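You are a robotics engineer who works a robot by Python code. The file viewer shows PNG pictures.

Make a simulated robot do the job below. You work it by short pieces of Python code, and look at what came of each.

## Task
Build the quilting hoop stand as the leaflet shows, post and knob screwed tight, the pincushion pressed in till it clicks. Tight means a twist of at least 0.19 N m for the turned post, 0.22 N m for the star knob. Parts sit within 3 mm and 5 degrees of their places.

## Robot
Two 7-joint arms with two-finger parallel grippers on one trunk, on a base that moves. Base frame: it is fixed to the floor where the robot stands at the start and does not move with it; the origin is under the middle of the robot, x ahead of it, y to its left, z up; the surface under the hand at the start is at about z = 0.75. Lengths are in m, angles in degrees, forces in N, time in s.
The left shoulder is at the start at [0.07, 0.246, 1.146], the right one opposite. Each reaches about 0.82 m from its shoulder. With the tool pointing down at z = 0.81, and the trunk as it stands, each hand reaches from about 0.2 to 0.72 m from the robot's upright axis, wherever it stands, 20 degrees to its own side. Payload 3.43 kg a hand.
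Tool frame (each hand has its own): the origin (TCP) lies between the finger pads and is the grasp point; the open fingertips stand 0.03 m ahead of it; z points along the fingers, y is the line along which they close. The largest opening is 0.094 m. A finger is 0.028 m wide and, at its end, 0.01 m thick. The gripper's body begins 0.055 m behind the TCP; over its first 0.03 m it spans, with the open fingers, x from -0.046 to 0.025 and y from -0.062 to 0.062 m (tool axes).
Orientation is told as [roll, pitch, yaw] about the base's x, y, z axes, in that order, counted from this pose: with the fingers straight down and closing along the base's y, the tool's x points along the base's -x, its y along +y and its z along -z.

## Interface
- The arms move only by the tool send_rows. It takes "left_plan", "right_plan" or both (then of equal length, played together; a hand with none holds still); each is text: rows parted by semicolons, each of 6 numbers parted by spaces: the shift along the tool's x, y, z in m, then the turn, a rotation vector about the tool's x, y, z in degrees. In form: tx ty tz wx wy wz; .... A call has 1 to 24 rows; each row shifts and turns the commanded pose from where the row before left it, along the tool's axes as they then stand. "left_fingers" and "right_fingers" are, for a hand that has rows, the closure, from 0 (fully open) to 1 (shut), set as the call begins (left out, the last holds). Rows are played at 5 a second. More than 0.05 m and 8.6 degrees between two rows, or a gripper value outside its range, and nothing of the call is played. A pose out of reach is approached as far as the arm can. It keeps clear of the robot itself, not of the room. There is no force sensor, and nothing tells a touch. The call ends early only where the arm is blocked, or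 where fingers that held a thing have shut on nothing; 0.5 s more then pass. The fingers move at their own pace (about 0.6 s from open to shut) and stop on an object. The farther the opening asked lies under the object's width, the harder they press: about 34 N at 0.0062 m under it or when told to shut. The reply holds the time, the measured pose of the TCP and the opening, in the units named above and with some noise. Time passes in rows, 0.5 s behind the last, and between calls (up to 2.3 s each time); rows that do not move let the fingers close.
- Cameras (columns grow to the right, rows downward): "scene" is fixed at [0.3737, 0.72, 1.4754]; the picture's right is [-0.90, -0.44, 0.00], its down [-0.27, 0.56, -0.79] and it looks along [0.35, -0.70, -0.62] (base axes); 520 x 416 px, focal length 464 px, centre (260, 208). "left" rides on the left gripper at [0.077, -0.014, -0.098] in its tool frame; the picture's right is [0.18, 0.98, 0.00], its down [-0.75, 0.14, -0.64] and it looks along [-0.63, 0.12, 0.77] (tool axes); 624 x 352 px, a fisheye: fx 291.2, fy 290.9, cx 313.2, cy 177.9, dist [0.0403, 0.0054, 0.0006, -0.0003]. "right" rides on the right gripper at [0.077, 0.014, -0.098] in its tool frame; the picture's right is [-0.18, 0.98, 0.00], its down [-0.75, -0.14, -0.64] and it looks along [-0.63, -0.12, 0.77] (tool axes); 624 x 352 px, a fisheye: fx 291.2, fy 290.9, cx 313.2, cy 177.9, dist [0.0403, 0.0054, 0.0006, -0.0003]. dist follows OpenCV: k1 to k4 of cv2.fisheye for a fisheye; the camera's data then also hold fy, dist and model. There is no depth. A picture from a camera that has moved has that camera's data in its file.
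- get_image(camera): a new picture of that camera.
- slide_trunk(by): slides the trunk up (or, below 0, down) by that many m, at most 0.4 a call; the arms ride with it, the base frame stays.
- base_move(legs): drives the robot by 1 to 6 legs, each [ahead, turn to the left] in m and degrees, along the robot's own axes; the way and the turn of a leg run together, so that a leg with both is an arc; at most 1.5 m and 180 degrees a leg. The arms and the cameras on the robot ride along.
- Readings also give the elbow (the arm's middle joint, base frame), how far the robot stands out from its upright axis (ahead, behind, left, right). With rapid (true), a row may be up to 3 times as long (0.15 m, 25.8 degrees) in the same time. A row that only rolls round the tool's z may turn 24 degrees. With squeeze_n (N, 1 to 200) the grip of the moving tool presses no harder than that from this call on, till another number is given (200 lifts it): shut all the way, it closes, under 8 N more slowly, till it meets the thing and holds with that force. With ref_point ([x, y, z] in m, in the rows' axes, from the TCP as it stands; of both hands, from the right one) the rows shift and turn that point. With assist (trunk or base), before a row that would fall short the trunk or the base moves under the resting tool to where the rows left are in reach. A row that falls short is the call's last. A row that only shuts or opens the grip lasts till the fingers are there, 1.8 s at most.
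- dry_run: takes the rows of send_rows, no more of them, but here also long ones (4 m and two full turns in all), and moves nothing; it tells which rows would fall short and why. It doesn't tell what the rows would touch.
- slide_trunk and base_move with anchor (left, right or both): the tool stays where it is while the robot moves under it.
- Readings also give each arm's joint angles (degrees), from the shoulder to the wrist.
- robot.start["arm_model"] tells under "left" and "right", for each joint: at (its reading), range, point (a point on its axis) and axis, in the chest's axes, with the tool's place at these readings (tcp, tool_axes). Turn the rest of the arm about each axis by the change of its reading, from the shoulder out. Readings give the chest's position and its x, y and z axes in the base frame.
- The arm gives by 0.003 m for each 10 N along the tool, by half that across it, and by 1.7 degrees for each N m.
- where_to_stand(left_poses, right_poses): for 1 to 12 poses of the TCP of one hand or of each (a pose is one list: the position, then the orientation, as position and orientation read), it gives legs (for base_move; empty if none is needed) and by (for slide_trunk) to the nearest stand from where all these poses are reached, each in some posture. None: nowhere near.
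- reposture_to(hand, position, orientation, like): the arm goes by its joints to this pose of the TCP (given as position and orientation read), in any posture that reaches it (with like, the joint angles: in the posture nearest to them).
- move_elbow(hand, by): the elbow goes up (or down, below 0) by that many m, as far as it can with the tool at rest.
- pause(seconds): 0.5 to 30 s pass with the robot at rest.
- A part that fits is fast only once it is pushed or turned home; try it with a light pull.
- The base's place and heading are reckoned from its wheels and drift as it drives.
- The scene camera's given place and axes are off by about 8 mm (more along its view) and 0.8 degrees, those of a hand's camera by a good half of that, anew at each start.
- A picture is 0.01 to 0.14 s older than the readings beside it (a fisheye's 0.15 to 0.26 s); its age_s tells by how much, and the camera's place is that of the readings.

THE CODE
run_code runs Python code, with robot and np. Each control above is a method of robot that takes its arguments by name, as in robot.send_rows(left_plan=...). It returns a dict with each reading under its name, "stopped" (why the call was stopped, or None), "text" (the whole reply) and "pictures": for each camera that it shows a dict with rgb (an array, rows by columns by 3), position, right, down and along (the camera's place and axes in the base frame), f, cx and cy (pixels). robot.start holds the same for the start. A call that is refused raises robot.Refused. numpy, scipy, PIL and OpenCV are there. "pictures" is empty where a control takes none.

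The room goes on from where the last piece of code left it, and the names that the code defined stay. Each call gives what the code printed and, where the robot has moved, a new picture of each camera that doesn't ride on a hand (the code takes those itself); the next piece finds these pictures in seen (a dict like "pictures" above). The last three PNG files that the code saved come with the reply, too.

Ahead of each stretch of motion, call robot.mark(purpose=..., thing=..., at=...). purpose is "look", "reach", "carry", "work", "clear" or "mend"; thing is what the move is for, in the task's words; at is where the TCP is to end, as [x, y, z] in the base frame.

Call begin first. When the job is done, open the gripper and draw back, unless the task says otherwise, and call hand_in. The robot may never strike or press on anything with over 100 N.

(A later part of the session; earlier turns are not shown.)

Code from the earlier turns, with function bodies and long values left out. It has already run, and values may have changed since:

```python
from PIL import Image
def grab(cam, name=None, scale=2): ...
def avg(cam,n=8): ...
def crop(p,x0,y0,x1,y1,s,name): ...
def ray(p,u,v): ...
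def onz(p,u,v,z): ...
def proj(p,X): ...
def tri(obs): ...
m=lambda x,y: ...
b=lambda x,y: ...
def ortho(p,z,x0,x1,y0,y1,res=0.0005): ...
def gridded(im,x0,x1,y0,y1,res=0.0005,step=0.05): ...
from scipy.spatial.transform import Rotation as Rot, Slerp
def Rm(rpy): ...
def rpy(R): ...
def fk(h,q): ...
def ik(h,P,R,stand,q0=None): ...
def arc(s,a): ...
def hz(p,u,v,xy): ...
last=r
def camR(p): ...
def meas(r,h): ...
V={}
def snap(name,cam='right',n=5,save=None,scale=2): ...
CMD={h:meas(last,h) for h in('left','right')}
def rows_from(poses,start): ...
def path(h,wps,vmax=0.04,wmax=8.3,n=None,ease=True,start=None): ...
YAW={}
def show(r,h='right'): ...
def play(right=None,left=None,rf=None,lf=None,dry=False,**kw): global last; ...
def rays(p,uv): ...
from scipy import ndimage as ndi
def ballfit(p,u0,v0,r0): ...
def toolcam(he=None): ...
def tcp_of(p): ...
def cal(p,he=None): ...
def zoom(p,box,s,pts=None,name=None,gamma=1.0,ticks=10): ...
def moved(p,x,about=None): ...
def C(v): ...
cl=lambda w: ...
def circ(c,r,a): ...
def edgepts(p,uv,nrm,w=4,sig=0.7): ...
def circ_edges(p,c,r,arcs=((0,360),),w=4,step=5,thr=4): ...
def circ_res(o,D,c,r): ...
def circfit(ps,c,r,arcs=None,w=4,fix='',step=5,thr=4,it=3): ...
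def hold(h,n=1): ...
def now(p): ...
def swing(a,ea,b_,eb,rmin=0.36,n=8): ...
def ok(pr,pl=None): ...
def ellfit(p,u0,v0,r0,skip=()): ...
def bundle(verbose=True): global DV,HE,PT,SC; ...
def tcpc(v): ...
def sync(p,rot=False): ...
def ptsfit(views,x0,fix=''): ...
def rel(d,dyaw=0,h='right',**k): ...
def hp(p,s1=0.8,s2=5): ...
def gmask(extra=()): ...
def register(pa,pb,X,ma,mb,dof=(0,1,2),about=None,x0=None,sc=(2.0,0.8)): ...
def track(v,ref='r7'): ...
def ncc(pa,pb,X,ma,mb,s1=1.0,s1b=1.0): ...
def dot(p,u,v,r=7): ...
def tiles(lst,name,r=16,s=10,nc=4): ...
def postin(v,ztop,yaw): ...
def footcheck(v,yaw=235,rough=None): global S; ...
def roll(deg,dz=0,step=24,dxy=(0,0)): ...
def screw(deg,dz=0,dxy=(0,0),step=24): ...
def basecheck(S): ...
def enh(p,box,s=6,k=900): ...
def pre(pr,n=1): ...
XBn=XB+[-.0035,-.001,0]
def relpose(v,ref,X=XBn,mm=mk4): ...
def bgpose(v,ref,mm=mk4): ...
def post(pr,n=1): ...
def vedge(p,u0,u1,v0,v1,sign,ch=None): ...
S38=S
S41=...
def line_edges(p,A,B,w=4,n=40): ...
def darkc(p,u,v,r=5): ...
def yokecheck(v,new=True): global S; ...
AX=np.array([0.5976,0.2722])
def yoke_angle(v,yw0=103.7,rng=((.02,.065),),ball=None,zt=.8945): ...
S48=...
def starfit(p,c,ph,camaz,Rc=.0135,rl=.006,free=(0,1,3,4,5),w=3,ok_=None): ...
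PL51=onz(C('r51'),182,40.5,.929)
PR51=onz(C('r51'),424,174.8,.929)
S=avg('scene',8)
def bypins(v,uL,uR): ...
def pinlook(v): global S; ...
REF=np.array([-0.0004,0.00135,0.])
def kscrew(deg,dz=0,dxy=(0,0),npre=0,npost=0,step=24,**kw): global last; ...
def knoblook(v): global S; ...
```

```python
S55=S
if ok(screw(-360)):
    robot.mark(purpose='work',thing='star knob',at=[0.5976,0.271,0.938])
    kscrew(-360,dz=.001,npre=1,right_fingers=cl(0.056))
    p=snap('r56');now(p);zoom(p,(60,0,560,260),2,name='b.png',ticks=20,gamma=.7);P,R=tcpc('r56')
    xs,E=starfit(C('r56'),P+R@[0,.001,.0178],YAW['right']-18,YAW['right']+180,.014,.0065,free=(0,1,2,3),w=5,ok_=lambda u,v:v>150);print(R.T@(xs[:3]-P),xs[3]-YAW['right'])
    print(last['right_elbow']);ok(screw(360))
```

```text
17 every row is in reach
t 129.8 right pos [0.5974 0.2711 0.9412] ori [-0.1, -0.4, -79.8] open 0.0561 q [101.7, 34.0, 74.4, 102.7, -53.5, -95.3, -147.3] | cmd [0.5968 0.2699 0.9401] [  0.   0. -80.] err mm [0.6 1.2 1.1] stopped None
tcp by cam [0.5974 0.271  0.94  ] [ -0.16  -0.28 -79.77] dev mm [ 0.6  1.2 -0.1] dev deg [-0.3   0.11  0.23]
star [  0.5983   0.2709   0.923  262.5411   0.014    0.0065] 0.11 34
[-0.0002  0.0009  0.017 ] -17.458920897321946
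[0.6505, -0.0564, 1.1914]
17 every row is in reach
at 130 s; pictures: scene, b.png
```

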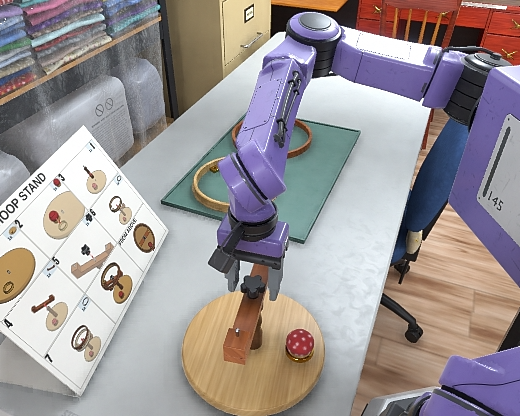

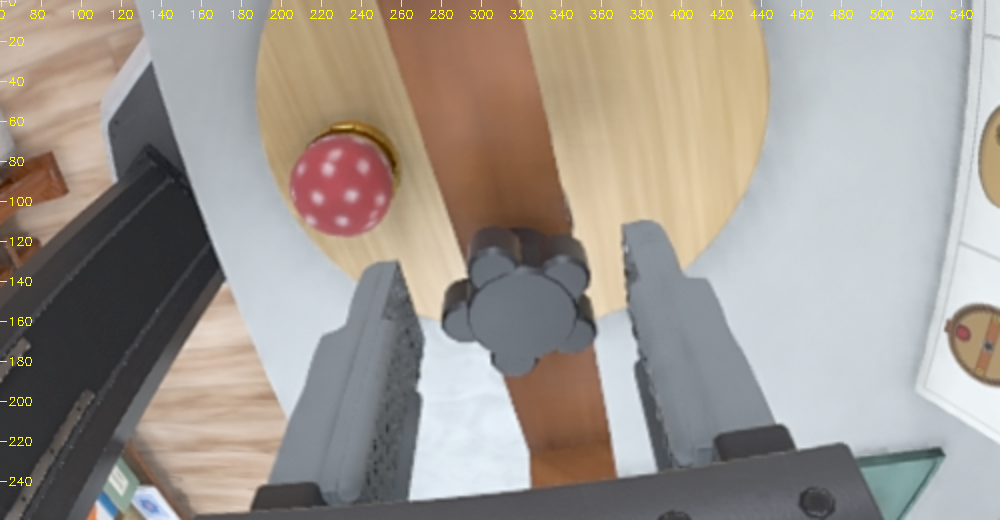

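```python
kscrew(360,dz=-.002,npre=1,right_fingers=1.0,squeeze_n=9)
knoblook('r57');S57=S
if abs(last['right_opening']-.0377)<.0008 and np.linalg.norm(dot(S,302.9,338.5,2)-[302.91,338.51])<1:
    kscrew(-360,dz=.001,npre=1,right_fingers=cl(0.056))
    kscrew(360,dz=-.002,npre=1,npost=1,right_fingers=1.0,squeeze_n=9)
    knoblook('r58');S58=S
    Image.fromarray(np.hstack([zoom(s_,(235,272,270,307),14,gamma=.6) for s_ in(S55,S57,S58)])).save('s.png')
    gg=XBn[:,:2]-AX
    mk6=gmask([[(200,260),(250,105),(245,0),(335,0),(380,108),(430,225)]])
    for v in('r55','r57','r58'): relpose(v,'r55',XBn,mk6)
```

```text
t 135.7 right pos [0.5977 0.2713 0.9394] ori [-0.1, 0.1, -80.1] open 0.0377 q [146.4, -14.5, 14.9, 103.0, 17.9, -47.8, 146.5] | cmd [0.5968 0.2699 0.9381] [  0.   0. -80.] err mm [0.9 1.4 1.3] stopped None
tcp by cam [0.5968 0.2695 0.9396] [ -0.14   0.11 -80.19] dev mm [-0.  -0.4  1.5] dev deg [ 0.08  0.16 -0.19]
cushion dots [302.9  338.51 296.64 343.72 294.61 335.39]
yoke pin [236.745 330.264]
t 140.0 right pos [0.5969 0.2691 0.941 ] ori [0.1, -0.3, -79.7] open 0.0557 q [100.2, 34.4, 75.9, 103.0, -54.3, -96.4, -146.5] | cmd [0.5968 0.2699 0.9391] [  0.   0. -80.] err mm [ 0.1 -0.8  1.9] stopped None
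t 145.7 right pos [0.5979 0.2705 0.9383] ori [-0.3, -0.1, -79.9] open 0.0376 q [146.0, -13.4, 15.5, 102.8, 16.1, -48.0, 147.8] | cmd [0.5968 0.2699 0.9371] [  0.   0. -80.] err mm [1.1 0.6 1.2] stopped None
tcp by cam [0.5973 0.2704 0.938 ] [ -0.3    0.11 -80.04] dev mm [0.5 0.6 0.9] dev deg [ 0.06  0.32 -0.04]
cushion dots [302.9  338.51 296.64 343.71 294.62 335.38]
yoke pin [236.7063 330.2174]
r55 vs r55 [0.5979 0.2707 0.9395] yaw -79.9153149992681 1.0 11422
r57 vs r55 [0.5982 0.2709 0.9382] yaw -79.01825683416578 0.98 11191
r58 vs r55 [0.5985 0.2704 0.9374] yaw -80.50259039037742 0.98 11290
at 146 s; pictures: scene, a.png, s.png
```

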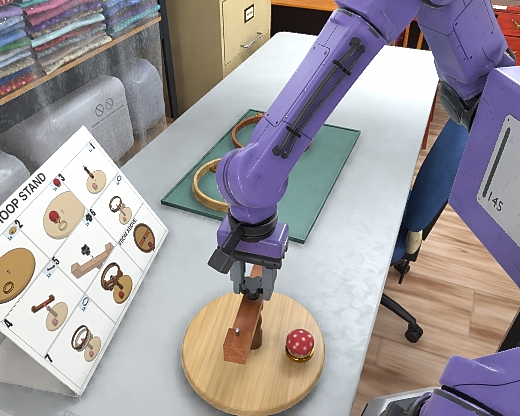

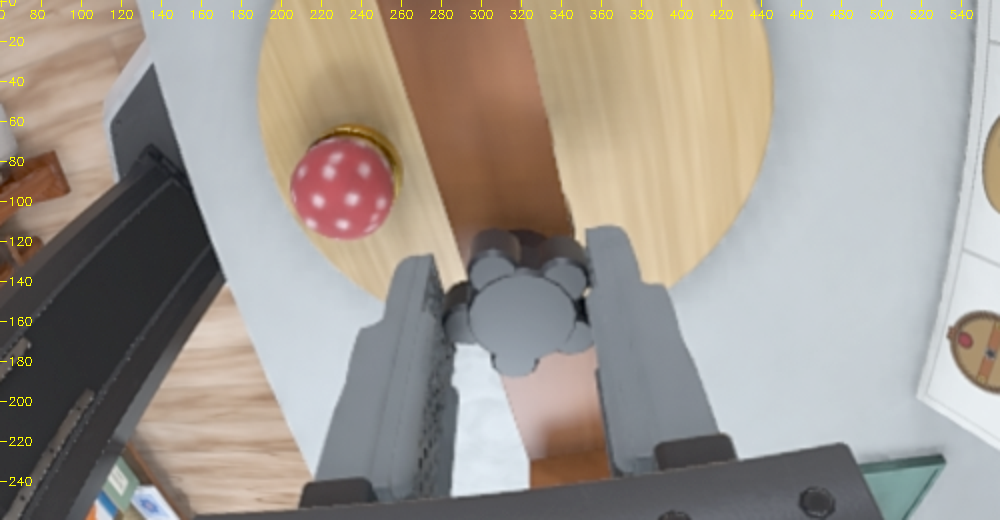

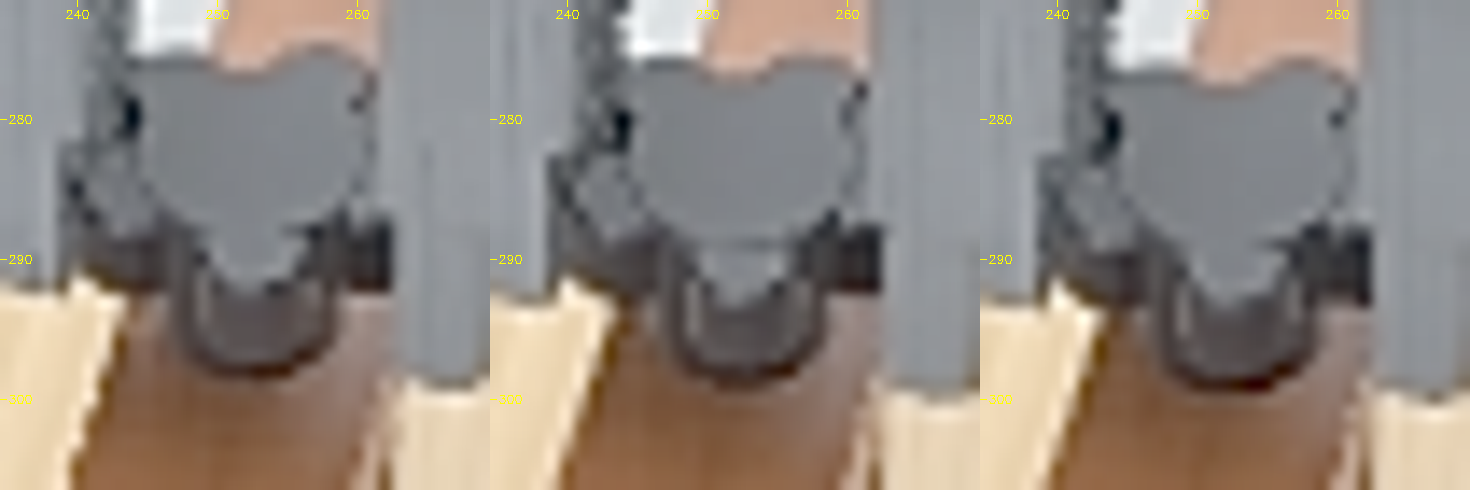

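```python
kscrew(-360,dz=.001,npre=1,right_fingers=cl(0.056))
kscrew(360,dz=-.002,npre=1,npost=1,right_fingers=1.0,squeeze_n=8)
knoblook('r59');S59=S;relpose('r59','r55',XBn,mk6)
Image.fromarray(np.hstack([zoom(s_,(235,272,270,307),14,gamma=.6) for s_ in(S48,S58,S59)])).save('s.png')
```

```text
t 150.0 right pos [0.5967 0.2702 0.9396] ori [0.1, -0.4, -79.7] open 0.0559 q [100.6, 34.3, 75.5, 103.0, -54.3, -96.1, -146.7] | cmd [0.5968 0.2699 0.9381] [  0.   0. -80.] err mm [-0.1  0.3  1.5] stopped None
t 155.5 right pos [0.5979 0.272  0.9372] ori [-0.2, -0.2, -79.9] open 0.0374 q [145.7, -13.7, 15.5, 102.6, 15.9, -47.9, 147.9] | cmd [0.5968 0.2699 0.9361] [  0.   0. -80.] err mm [1.1 2.1 1.1] stopped None
tcp by cam [0.5975 0.2709 0.9362] [ -0.2   -0.13 -80.01] dev mm [0.7 1.  0.1] dev deg [-0.16  0.18 -0.01]
cushion dots [302.91 338.51 296.64 343.72 294.62 335.38]
yoke pin [236.8128 330.298 ]
r59 vs r55 [0.5982 0.2709 0.9364] yaw -80.52579486693875 0.98 11353
at 156 s; pictures: scene, a.png, s.png
```

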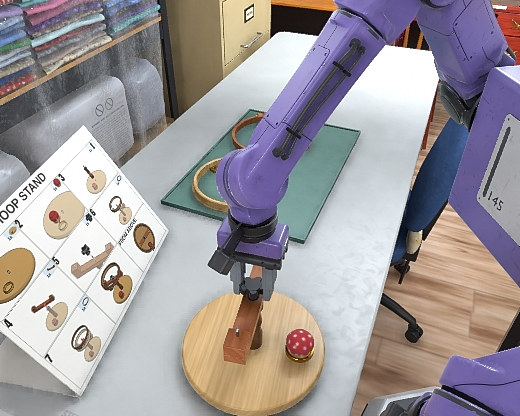

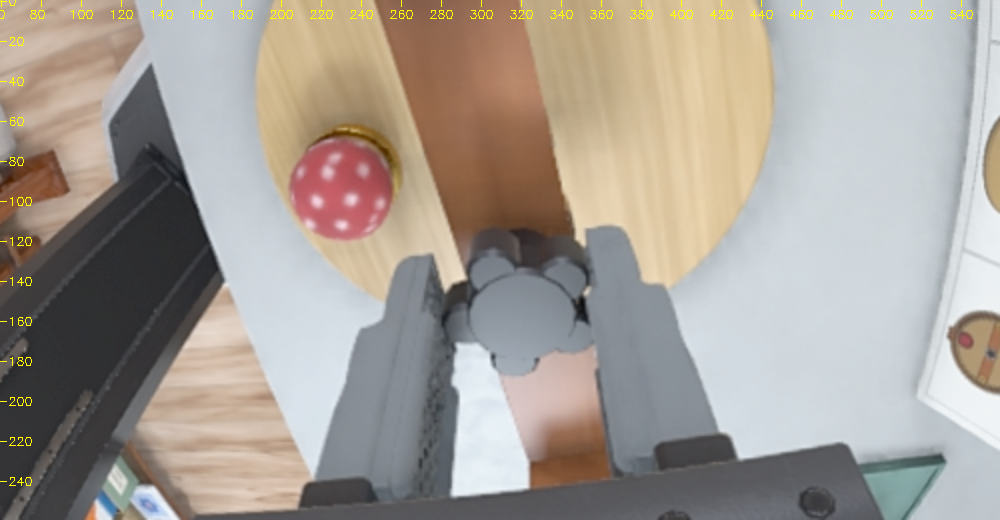

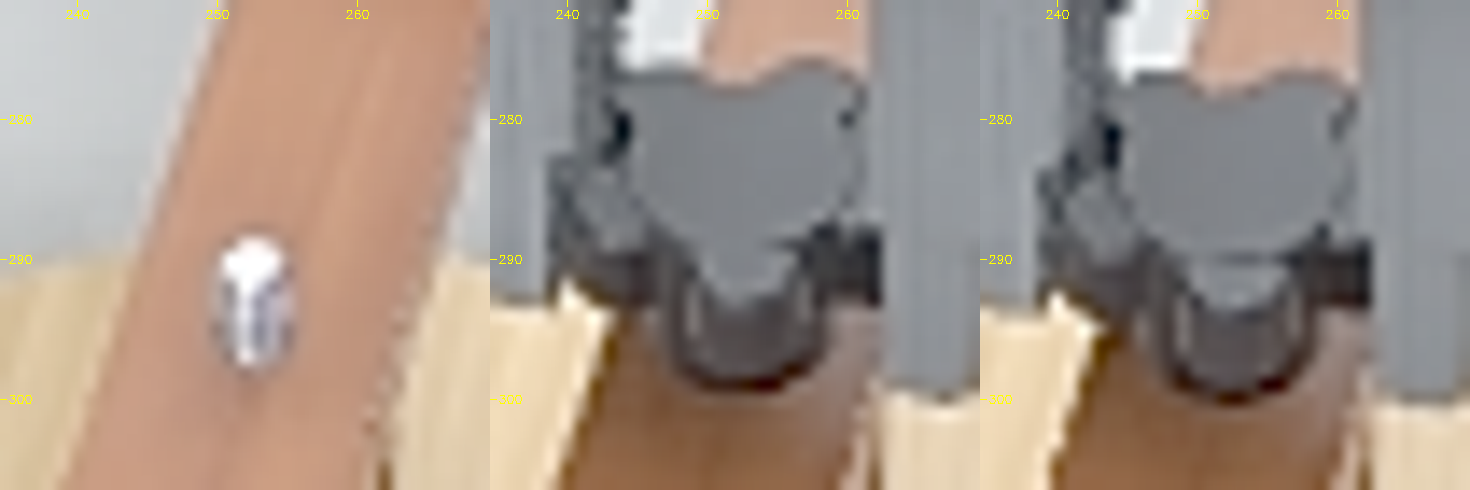

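```python
kscrew(-360,dz=.001,npre=1,right_fingers=cl(0.056))
def starang(v):
    P,R=tcpc(v);yw=rpy(R)[2]
    xs,E=starfit(C(v),P+R@[0,.001,.0172],yw-18,yw+180,.014,.0065,free=(0,1,3),w=6,ok_=lambda u,v:v>165 and 288<u<350);return xs[3]-yw+18
def knobmask(p): 
    im=p['rgb'][108:192,284:350].astype(float);return (im[...,0]-im[...,2]<0.12*im.mean(-1)+2)&(im.mean(-1)<150)
ref=knobmask(V['r59']);tot=1396
for i in range(6):
    kw=dict(npre=1,right_fingers=1.0,squeeze_n=8,dz=-.002) if i==0 else {}
    kscrew(60,step=22.1,**kw);tot+=60;v='k%d'%i;knoblook(v)
    df=(knobmask(V[v])!=ref).mean();print(tot,'mask diff',df)
    pin=dot(S,236.8,329.7,3)
    if abs(last['right_opening']-.0376)>.0005 or np.linalg.norm(dot(S,302.9,338.5,2)-[302.91,338.51])>.7 or np.linalg.norm(pin-[236.8,330.25])>1 or df>.12: print('stop');break
```

```text
t 159.9 right pos [0.5973 0.2714 0.9385] ori [0.1, -0.3, -79.8] open 0.0556 q [99.3, 34.5, 76.7, 102.9, -55.0, -97.0, -146.2] | cmd [0.5968 0.2699 0.9371] [  0.   0. -80.] err mm [0.5 1.5 1.4] stopped None
t 162.6 right pos [0.5975 0.2713 0.9381] ori [0.0, -0.2, -139.6] open 0.0376 q [107.4, 32.2, 67.4, 102.4, -51.7, -88.6, -91.2] | cmd [0.5976 0.271  0.9351] [   0.    0. -140.] err mm [-0.1  0.3  3. ] stopped None
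tcp by cam [0.5981 0.2724 0.9378] [  -0.04   -0.19 -139.62] dev mm [0.5 1.4 2.6] dev deg [-0.09  0.17  0.38]
cushion dots [302.89 338.49 296.62 343.76 294.57 335.39]
yoke pin [236.5888 330.2556]
1456 mask diff 0.05248917748917749
t 163.8 right pos [0.5998 0.2727 0.9363] ori [-0.1, 0.1, 160.2] open 0.0389 q [115.9, 28.2, 57.1, 102.4, -48.0, -79.3, -36.7] | cmd [0.599  0.2708 0.9351] [  0.   0. 160.] err mm [0.8 1.9 1.2] stopped None
tcp by cam [0.5999 0.2713 0.9363] [  0.05   0.09 160.28] dev mm [0.9 0.5 1.1] dev deg [-0.08 -0.06  0.28]
cushion dots [302.89 338.5  296.63 343.73 294.61 335.39]
yoke pin [235.     330.4651]
1516 mask diff 0.22420634920634921
stop
at 164 s; pictures: scene, a.png
```

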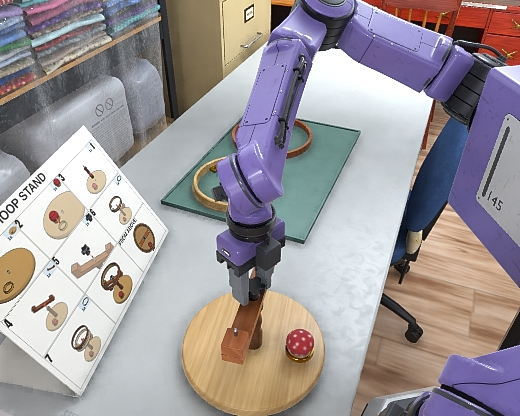

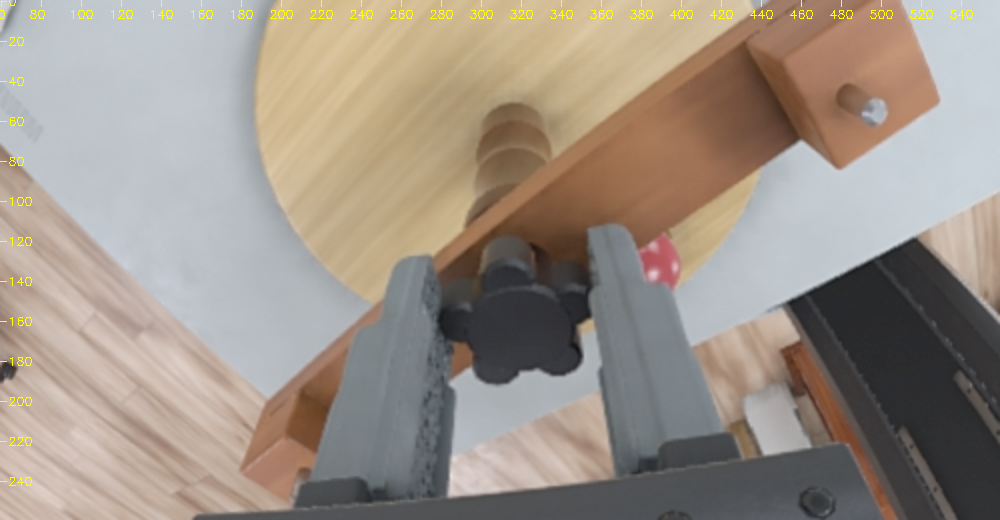

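```python
P,R=tcpc('k1');yw=rpy(R)[2]
for g0 in (-36,-30,-42):
    xs,E=starfit(C('k1'),P+R@[-.003,0,.0172],yw+g0,yw+180,.014,.0065,free=(0,1,3),w=5,ok_=lambda u,v:v>168 and 288<u<352);print(R.T@(xs[:3]-P),xs[3]-yw)
Image.fromarray(np.hstack([zoom(V['k0'],(265,105,375,205),7,gamma=.6),zoom(V['k1'],(265,105,375,205),7,E,gamma=.6)])).save('a.png')
print(onz(SC,235.0,330.46,.929)-onz(SC,236.8,330.27,.929))
```

```text
star [  0.5959   0.2732   0.9191 125.0221   0.014    0.0065] 0.09 29
[-0.0045 -0.0004  0.0172] -35.254587227500636
star [  0.5959   0.2732   0.9191 125.0375   0.014    0.0065] 0.09 29
[-0.0045 -0.0004  0.0172] -35.23926978735915
star [  0.5959   0.2732   0.9191 125.0347   0.014    0.0065] 0.09 29
[-0.0045 -0.0004  0.0172] -35.24205216680065
[0.0021 0.0014 0.    ]
at 164 s; pictures: a.png
```

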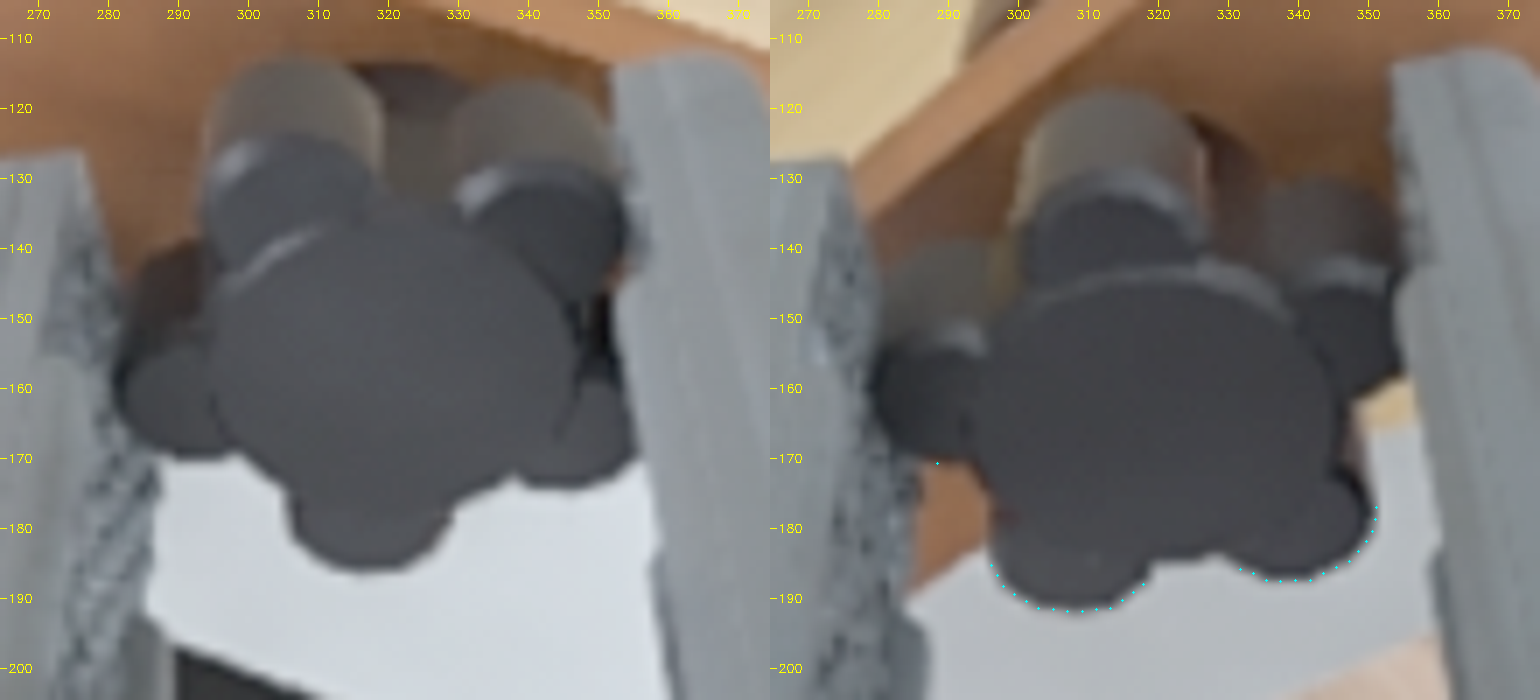

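```python
robot.mark(purpose='work',thing='star knob',at=[0.5976,0.271,0.936])
kscrew(17.3,npre=1,npost=1,dxy=(-.0005,0),right_fingers=cl(0.048))
p=snap('k2');now(p);P,R=tcpc('k2');yw=rpy(R)[2]
xs,E=starfit(C('k2'),P+R@[-.001,0.001,.0172],yw-18,yw+180,.014,.0065,free=(0,1,2,3),w=6,ok_=lambda u,v:v>160 and 284<u<356);print(R.T@(xs[:3]-P),xs[3]-yw)
zoom(p,(255,105,385,205),7,E,'a.png',gamma=.6)
```

```text
t 165.3 right pos [0.5995 0.2698 0.9376] ori [0.0, 0.2, 142.7] open 0.0477 q [119.3, 26.4, 53.1, 102.6, -45.9, -75.7, -21.6] | cmd [0.5988 0.2705 0.9351] [  0.    0.  142.7] err mm [ 0.7 -0.7  2.5] stopped None
tcp by cam [0.6011 0.2703 0.9363] [  0.04   0.16 142.72] dev mm [ 2.3 -0.3  1.1] dev deg [-0.12 -0.1   0.02]
star [  0.5988   0.2727   0.9187 123.0607   0.014    0.0065] 0.11 33
[-0.0033 -0.0006  0.0176] -19.66008957530549
at 165 s; pictures: scene, a.png
```

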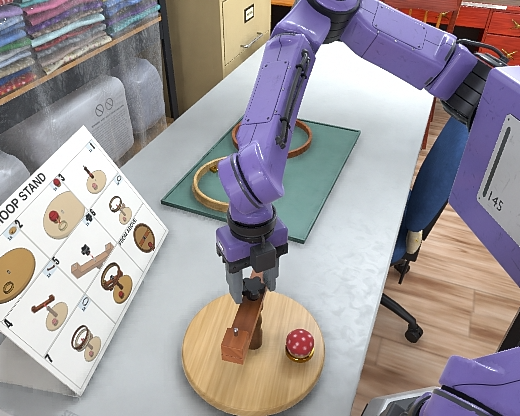

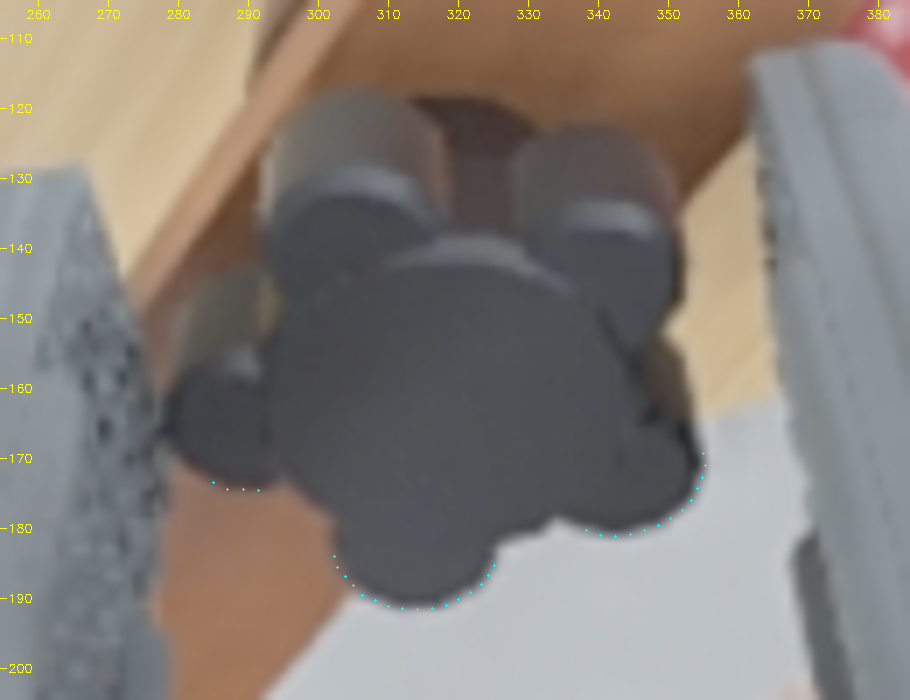

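```python
d=R@np.array([-.0028,-.0015,0])
play(rel([d[0],d[1],0],-1.5,ease=False))
play(hold('right'),rf=1.0,squeeze_n=13)
p=snap('k3');now(p);print(starang('k3'))
play(post(rel([0,0,-.001],-11,wmax=3.7,ease=False),2))
knoblook('k4');print(starang('k4'))
Image.fromarray(np.hstack([zoom(V['k3'],(265,105,375,205),7,gamma=.6),zoom(V['k4'],(265,105,375,205),7,gamma=.6)])).save('b.png')
```

```text
t 165.9 right pos [0.5989 0.274  0.9354] ori [0.0, 0.1, 141.2] open 0.0477 q [119.3, 25.5, 52.9, 102.1, -45.5, -75.4, -20.2] | cmd [0.5975 0.2734 0.9351] [  0.    0.  141.2] err mm [1.4 0.6 0.3] stopped None
t 166.7 right pos [0.5987 0.2736 0.9354] ori [0.1, 0.1, 141.2] open 0.0377 q [119.3, 25.5, 52.9, 102.0, -45.4, -75.4, -20.2] | cmd [0.5975 0.2734 0.9351] [  0.    0.  141.2] err mm [1.2 0.2 0.3] stopped None
tcp by cam [0.598  0.2733 0.9367] [  0.11   0.21 141.11] dev mm [ 0.5 -0.2  1.6] dev deg [-0.22 -0.09 -0.09]
star [  0.5969   0.2733   0.9195 126.0371   0.014    0.0065] 0.12 23
2.926726623589431
t 167.8 right pos [0.5987 0.2736 0.9353] ori [0.1, 0.2, 130.8] open 0.038 q [120.4, 24.8, 51.6, 102.1, -44.6, -74.2, -10.7] | cmd [0.5975 0.2734 0.9341] [  0.    0.  130.2] err mm [1.2 0.2 1.2] stopped None
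tcp by cam [0.5974 0.2735 0.9368] [  0.02   0.13 130.78] dev mm [-0.1  0.   2.7] dev deg [-0.11 -0.07  0.58]
cushion dots [302.91 338.5  296.63 343.74 294.61 335.38]
yoke pin [236.7026 331.3106]
star [  0.5967   0.2738   0.9196 118.409    0.014    0.0065] 0.09 25
5.6326155415686685
at 168 s; pictures: scene, a.png, b.png
```

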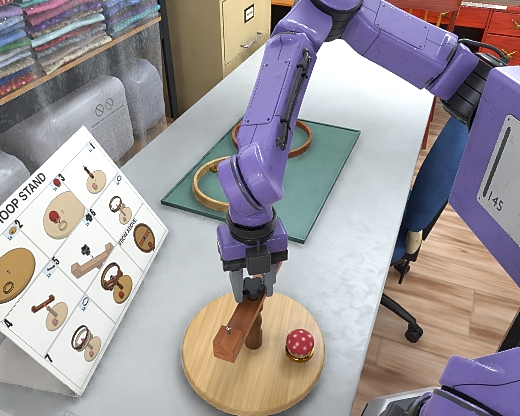

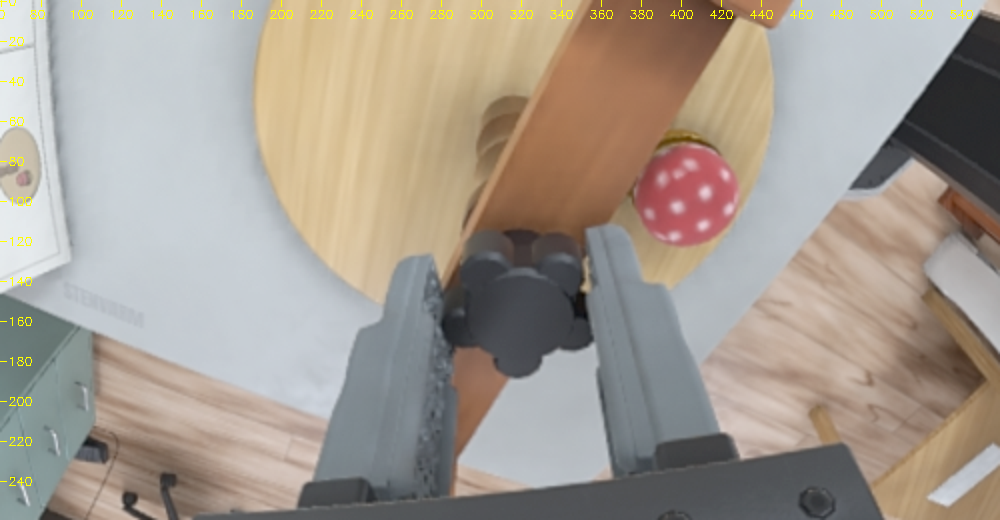

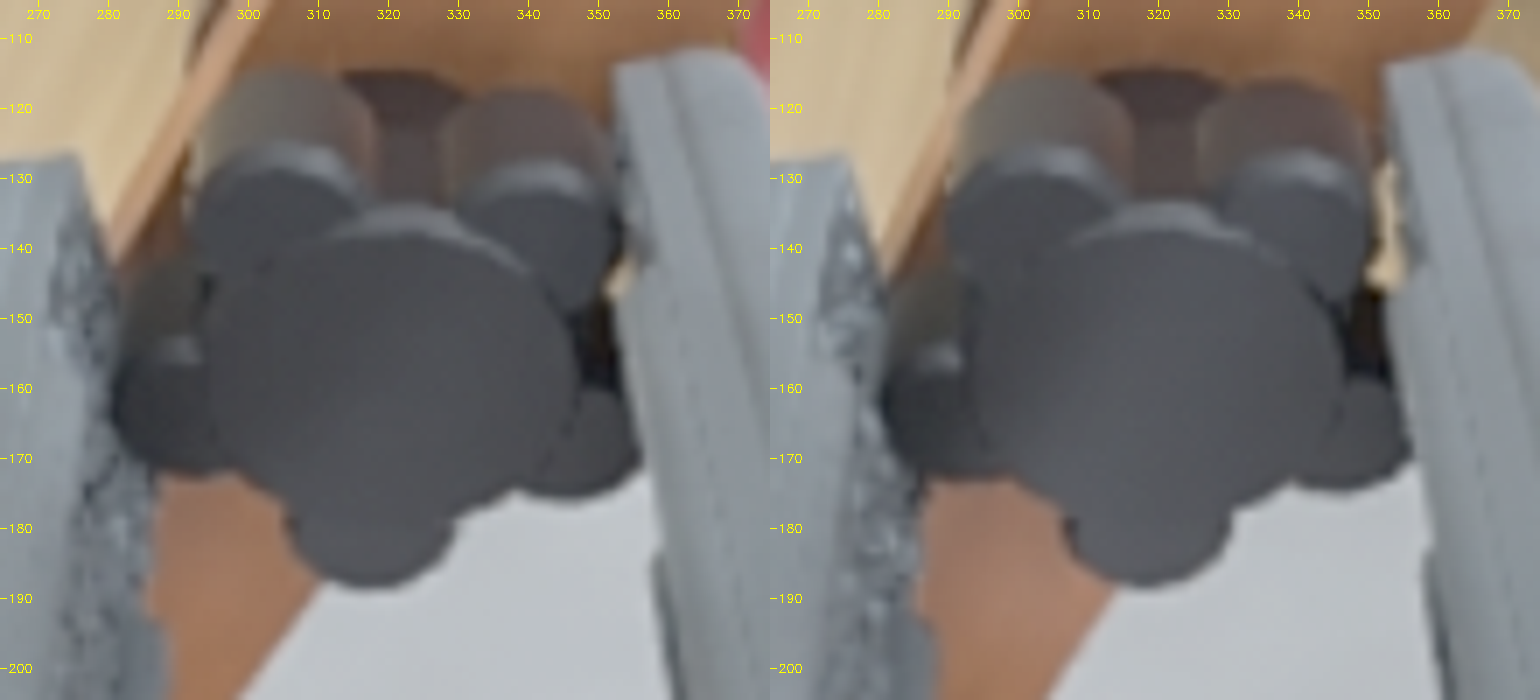

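```python
Sk4=avg('scene',20)
pin=dot(Sk4,228.5,329,3);X=onz(SC,*pin,.929)-np.r_[AX,0];X0=onz(SC,236.8,330.27,.929)-np.r_[AX,0];print(pin,np.degrees(np.arctan2(X[1],X[0])),np.degrees(np.arctan2(X0[1],X0[0])))
def enh2(p,box,s=14):
    g=p['rgb'][...,0].astype(float);c=np.median(g[330:346,250:258]);im=np.clip(128+(g-c)*7,0,255).astype(np.uint8);return zoom(dict(rgb=np.dstack([im]*3)),box,s)
Image.fromarray(np.hstack([enh2(s_,(240,312,266,352)) for s_ in(S38,S41,S59,Sk4)])).save('s.png')
Image.fromarray(np.hstack([enh(V[v],(285,40,345,110),6,2000) for v in('k1','k2','k3','k4')])).save('a.png')
for v,y in(('k0',103),('k1',102),('k2',102),('k3',102),('k4',96)): print(v);yoke_angle(v,y,((.025,.065),))
```

```text
[228.0502 328.3569] 95.75664267904303 103.59192792693813
k0
line dir 101.03 offset at mid -0.0022 32
line dir 100.55 offset at mid -0.0019 30
k1
line dir 104.54 offset at mid 0.0009 32
line dir 104.32 offset at mid 0.0025 8
k2
line dir 77.71 offset at mid -0.002 18
line dir 115.44 offset at mid 0.0002 32
k3
line dir 101.97 offset at mid 0.0004 26
line dir 102.25 offset at mid 0.0003 25
k4
line dir 94.76 offset at mid 0.0002 26
line dir 92.82 offset at mid -0.0019 21
at 168 s; pictures: s.png, a.png
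```

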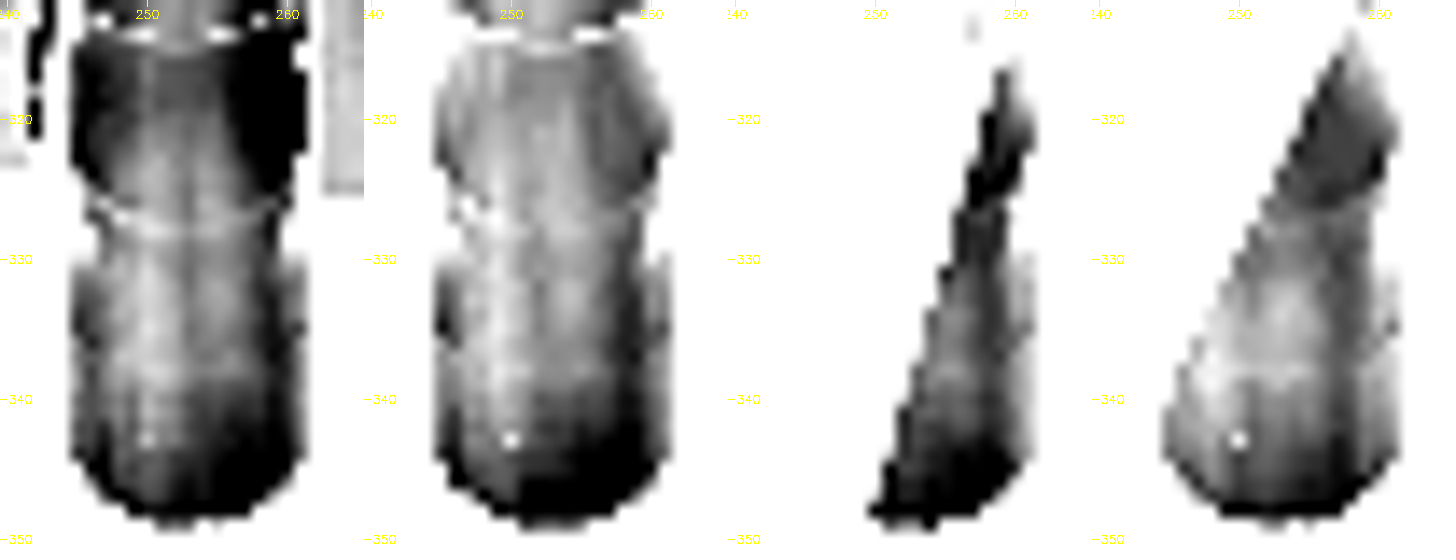

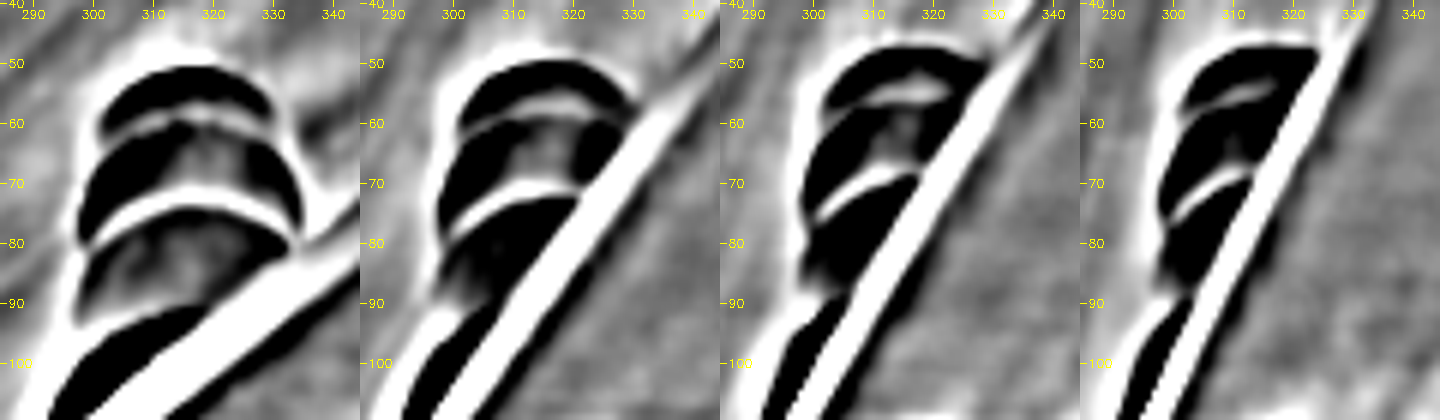

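```python
def prof(s_,v0,v1): 
    im=s_['rgb'].astype(float);return (im[v0:v1,246:261,0]).mean(0)
for v0,v1 in((339,342),(344,347),(333,337)):
    print(v0,v1,np.arange(246,261))
    for n,s_ in(('38',S38),('41',S41),('k4',Sk4)): q=prof(s_,v0,v1);print(n,(100*q/q[3:11].mean()).round(0))
```

```text
339 342 [246 247 248 249 250 251 252 253 254 255 256 257 258 259 260]
38 [ 94.  99. 104. 101. 110. 108. 104.  97.  94.  95.  92.  91.  91.  84.  89.]
41 [ 96. 105. 106. 111. 109. 103.  97.  96.  96.  94.  93.  91.  84.  86.  95.]
k4 [102. 106. 112. 109. 103.  96. 100. 101.  98.  99.  94.  88.  90.  99. 100.]
344 347 [246 247 248 249 250 251 252 253 254 255 256 257 258 259 260]
38 [102.  86. 106. 105. 109. 108. 101.  98.  98.  93.  89.  85.  85.  79.  96.]
41 [ 92. 106. 110. 112. 110. 102. 100. 100.  96.  91.  88.  88.  82.  81. 105.]
k4 [110. 104. 113. 107. 100. 102. 104. 101.  97.  94.  94.  90.  92. 100. 106.]
333 337 [246 247 248 249 250 251 252 253 254 255 256 257 258 259 260]
38 [ 86.  92. 100. 103. 108. 105. 101.  94.  96.  98.  96.  91.  84.  79.  86.]
41 [ 89. 102. 104. 109. 105. 101.  95.  98. 100.  98.  93.  88.  81.  82.  92.]
k4 [163. 138. 113. 104. 100.  98. 101. 104. 102.  99.  92.  86.  86.  92. 100.]
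at 168 s; pictures: none, as the robot has not moved
```

```python
def yokeang(S,guess):
    u=proj(SC,np.r_[AX+.0935*np.array([np.cos(np.radians(guess)),np.sin(np.radians(guess))]),.929])
    im=S['rgb'].astype(float);x0,y0=int(u[0])-12,int(u[1])-5;sub=ndi.gaussian_filter(im[y0:y0+11,x0:x0+25,2]-.55*im[y0:y0+11,x0:x0+25,0],1);j,i=np.unravel_index(sub.argmax(),sub.shape)
    pin=dot(S,x0+i,y0+j,3);X=onz(SC,*pin,.929)-np.r_[AX,0];an=np.degrees(np.arctan2(X[1],X[0]));print('pin',pin,'yoke angle',round(an,2));return an
robot.mark(purpose='mend',thing='star knob',at=[0.5976,0.273,0.935])
play(post(rel([0,0,0],15,wmax=3.8,ease=False),1))
knoblook('k5');print(starang('k5'));yokeang(S,99)
Image.fromarray(np.hstack([zoom(V['k4'],(265,105,375,205),7,gamma=.6),zoom(V['k5'],(265,105,375,205),7,gamma=.6)])).save('b.png')
```

```text
t 169.0 right pos [0.598  0.2742 0.9368] ori [0.1, 0.1, 145.0] open 0.0374 q [118.7, 25.9, 53.6, 102.1, -45.9, -76.0, -23.4] | cmd [0.5975 0.2734 0.9341] [  0.    0.  145.2] err mm [0.5 0.8 2.7] stopped None
tcp by cam [0.5974 0.2737 0.9362] [  0.03   0.23 144.98] dev mm [-0.1  0.3  2. ] dev deg [-0.16 -0.17 -0.22]
cushion dots [302.91 338.51 296.63 343.74 294.6  335.38]
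yoke pin [236.7898 331.5207]
star [  0.5964   0.2734   0.919  126.2253   0.014    0.0065] 0.1 24
-0.7543330444141958
pin [227.8151 328.2078] yoke angle 95.51
at 169 s; pictures: scene, a.png, b.png
```

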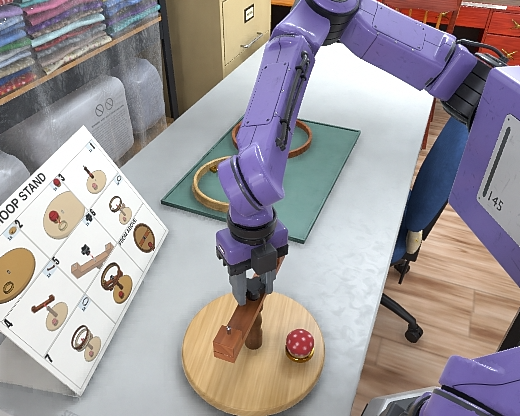

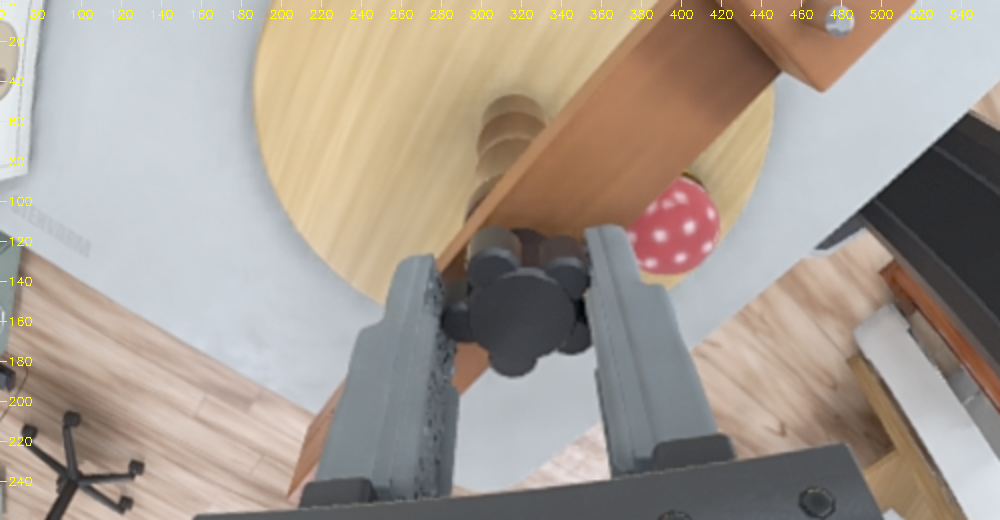

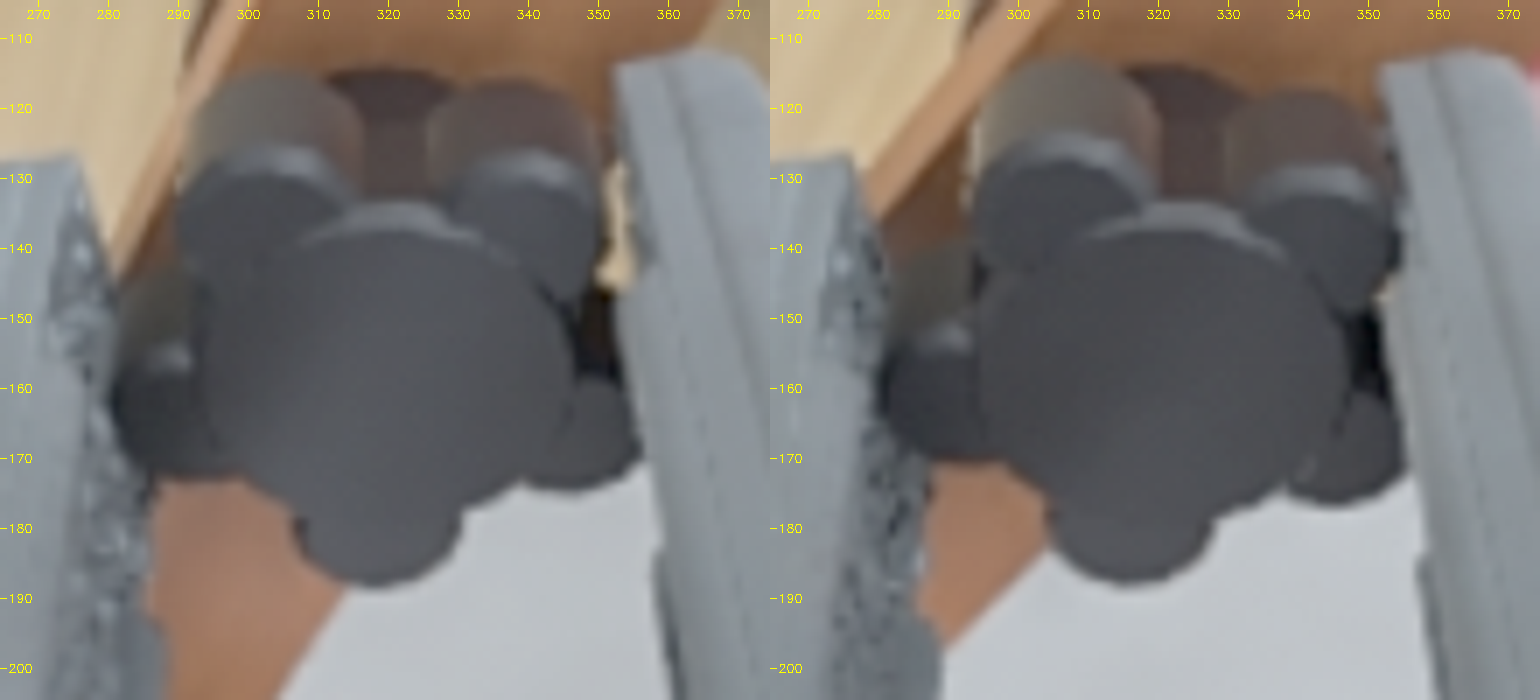

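```python
robot.mark(purpose='mend',thing='star knob',at=[0.5976,0.273,0.935])
kscrew(-67.3,dz=.001)
S=avg('scene',6);an=yokeang(S,97)
robot.mark(purpose='mend',thing='yoke',at=[0.611,0.222,0.917])
kscrew(-72,npre=1,right_fingers=cl(0.062))
PK=CMD['right'][0].copy()
dT=np.array([np.cos(np.radians(104.5)),np.sin(np.radians(104.5)),0]);AXr=np.array([0.5983,0.2712,0])
e=(0,0,YAW['right']);print(e)
pr=post(path('right',[(AXr-.045*dT+[0,0,.933],e),(AXr-.05*dT+[0,0,.916],e)],vmax=.02))
if ok(pr):
    play(pr);p=snap('k6',save='a.png');now(p);S=avg('scene',6);yokeang(S,97)
```

```text
t 170.6 right pos [0.5963 0.272  0.9368] ori [0.1, 0.1, -147.5] open 0.0374 q [108.1, 31.4, 66.2, 102.5, -52.1, -87.5, -83.3] | cmd [0.596  0.2739 0.9351] [   0.     0.  -147.5] err mm [ 0.3 -1.9  1.7] stopped None
pin [227.7083 328.5734] yoke angle 95.57
t 172.5 right pos [0.5967 0.274  0.9353] ori [0.1, -0.2, -75.2] open 0.0623 q [98.1, 34.1, 77.8, 102.4, -55.4, -97.6, -150.2] | cmd [0.595  0.2726 0.9351] [  0.    0.  -75.5] err mm [1.7 1.4 0.2] stopped None
(0, 0, np.float64(284.5))
6 every row is in reach
t 174.1 right pos [0.6116 0.2225 0.918 ] ori [0.0, -0.2, -75.5] open 0.0623 q [97.7, 44.2, 75.2, 110.3, -59.4, -95.2, -153.0] | cmd [0.6108 0.2228 0.916 ] [  0.    0.  -75.5] err mm [ 0.8 -0.3  2. ] stopped None
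tcp by cam [0.6115 0.2217 0.9179] [  0.03  -0.16 -75.48] dev mm [ 0.7 -1.1  1.9] dev deg [-0.14 -0.07  0.02]
pin [228.0457 327.6781] yoke angle 95.47
at 174 s; pictures: scene, a.png
```

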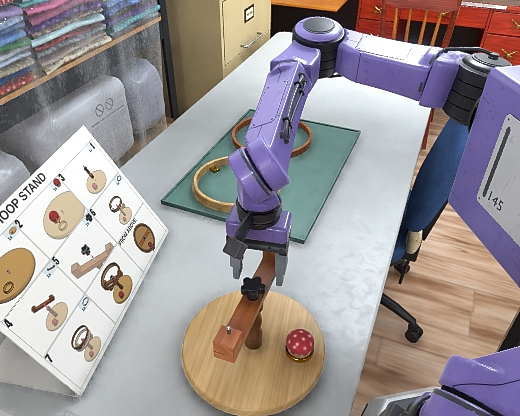

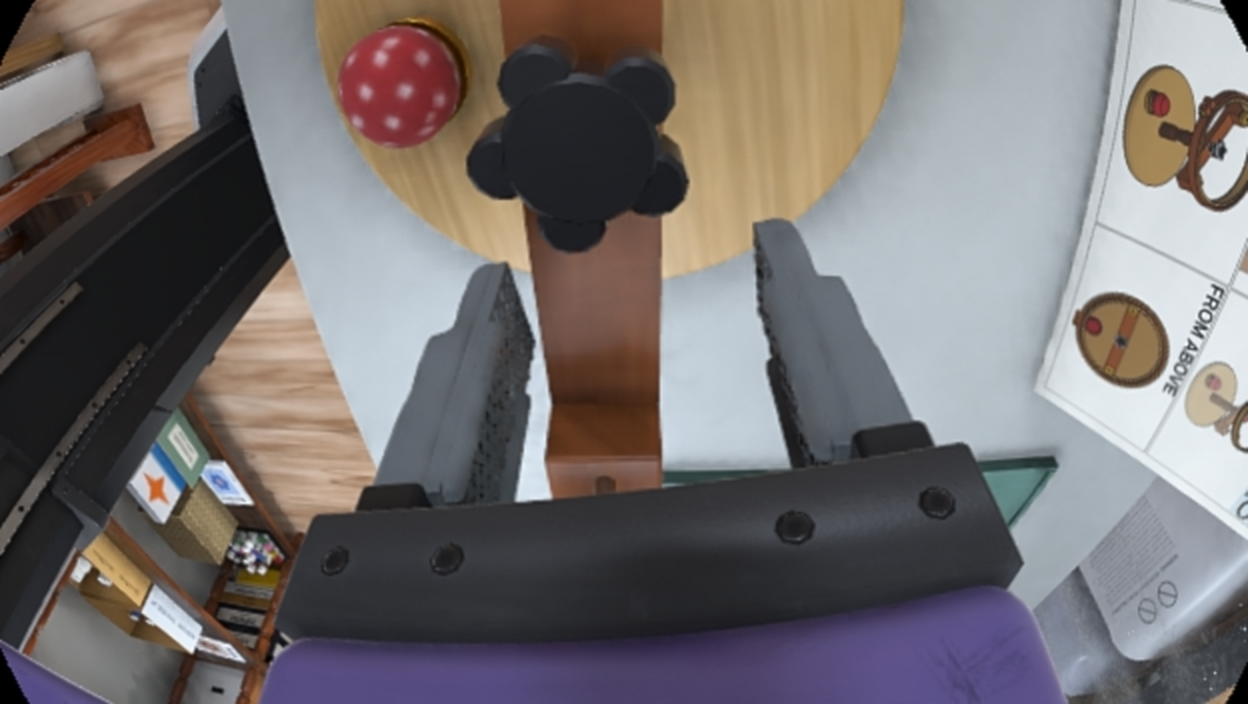

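```python
play(post(hold('right')),rf=1.0,squeeze_n=3)
p=snap('k7',save='a.png');now(p);S=avg('scene',12);yokeang(S,101);basecheck(S);Sk7=S
for n,s_ in(('48',S48),('k7',Sk7)):
    q=prof(s_,341,347);print(n,(100*q/q[7:12].mean()).round(0))
for v in('k6','k7'):
    P,R=tcpc(v);xs,E=starfit(C(v),P+R@[.05,0,-.001],284.5-18,104,.014,.0065,free=(0,1,2,3),w=6);print(R.T@(xs[:3]-P))
```

```text
t 177.1 right pos [0.6113 0.2225 0.9178] ori [-0.1, -0.3, -75.5] open 0.0317 q [96.9, 44.3, 76.2, 110.2, -59.3, -96.1, -152.6] | cmd [0.6108 0.2228 0.916 ] [  0.    0.  -75.5] err mm [ 0.5 -0.3  1.8] stopped None
tcp by cam [0.6111 0.2218 0.9177] [ -0.06  -0.23 -75.48] dev mm [ 0.3 -0.9  1.7] dev deg [-0.24  0.    0.02]
pin [237.0503 330.5628] yoke angle 103.88
cushion dots [302.88 338.53 296.61 343.84 294.55 335.42]
48 [236. 209. 210. 215. 215. 151. 102. 105. 102.  98.  98.  97.  91.  92. 112.]
k7 [276. 231. 209. 216. 217. 179. 107. 106. 102. 101.  99.  92.  94. 106. 106.]
star [  0.5971   0.2695   0.9199 266.2827   0.014    0.0065] 0.18 44
[ 0.0499 -0.0019 -0.0022]
star [  0.5977   0.2698   0.9199 266.2408   0.014    0.0065] 0.18 44
[ 0.0498 -0.001  -0.0024]
at 177 s; pictures: scene, a.png
```

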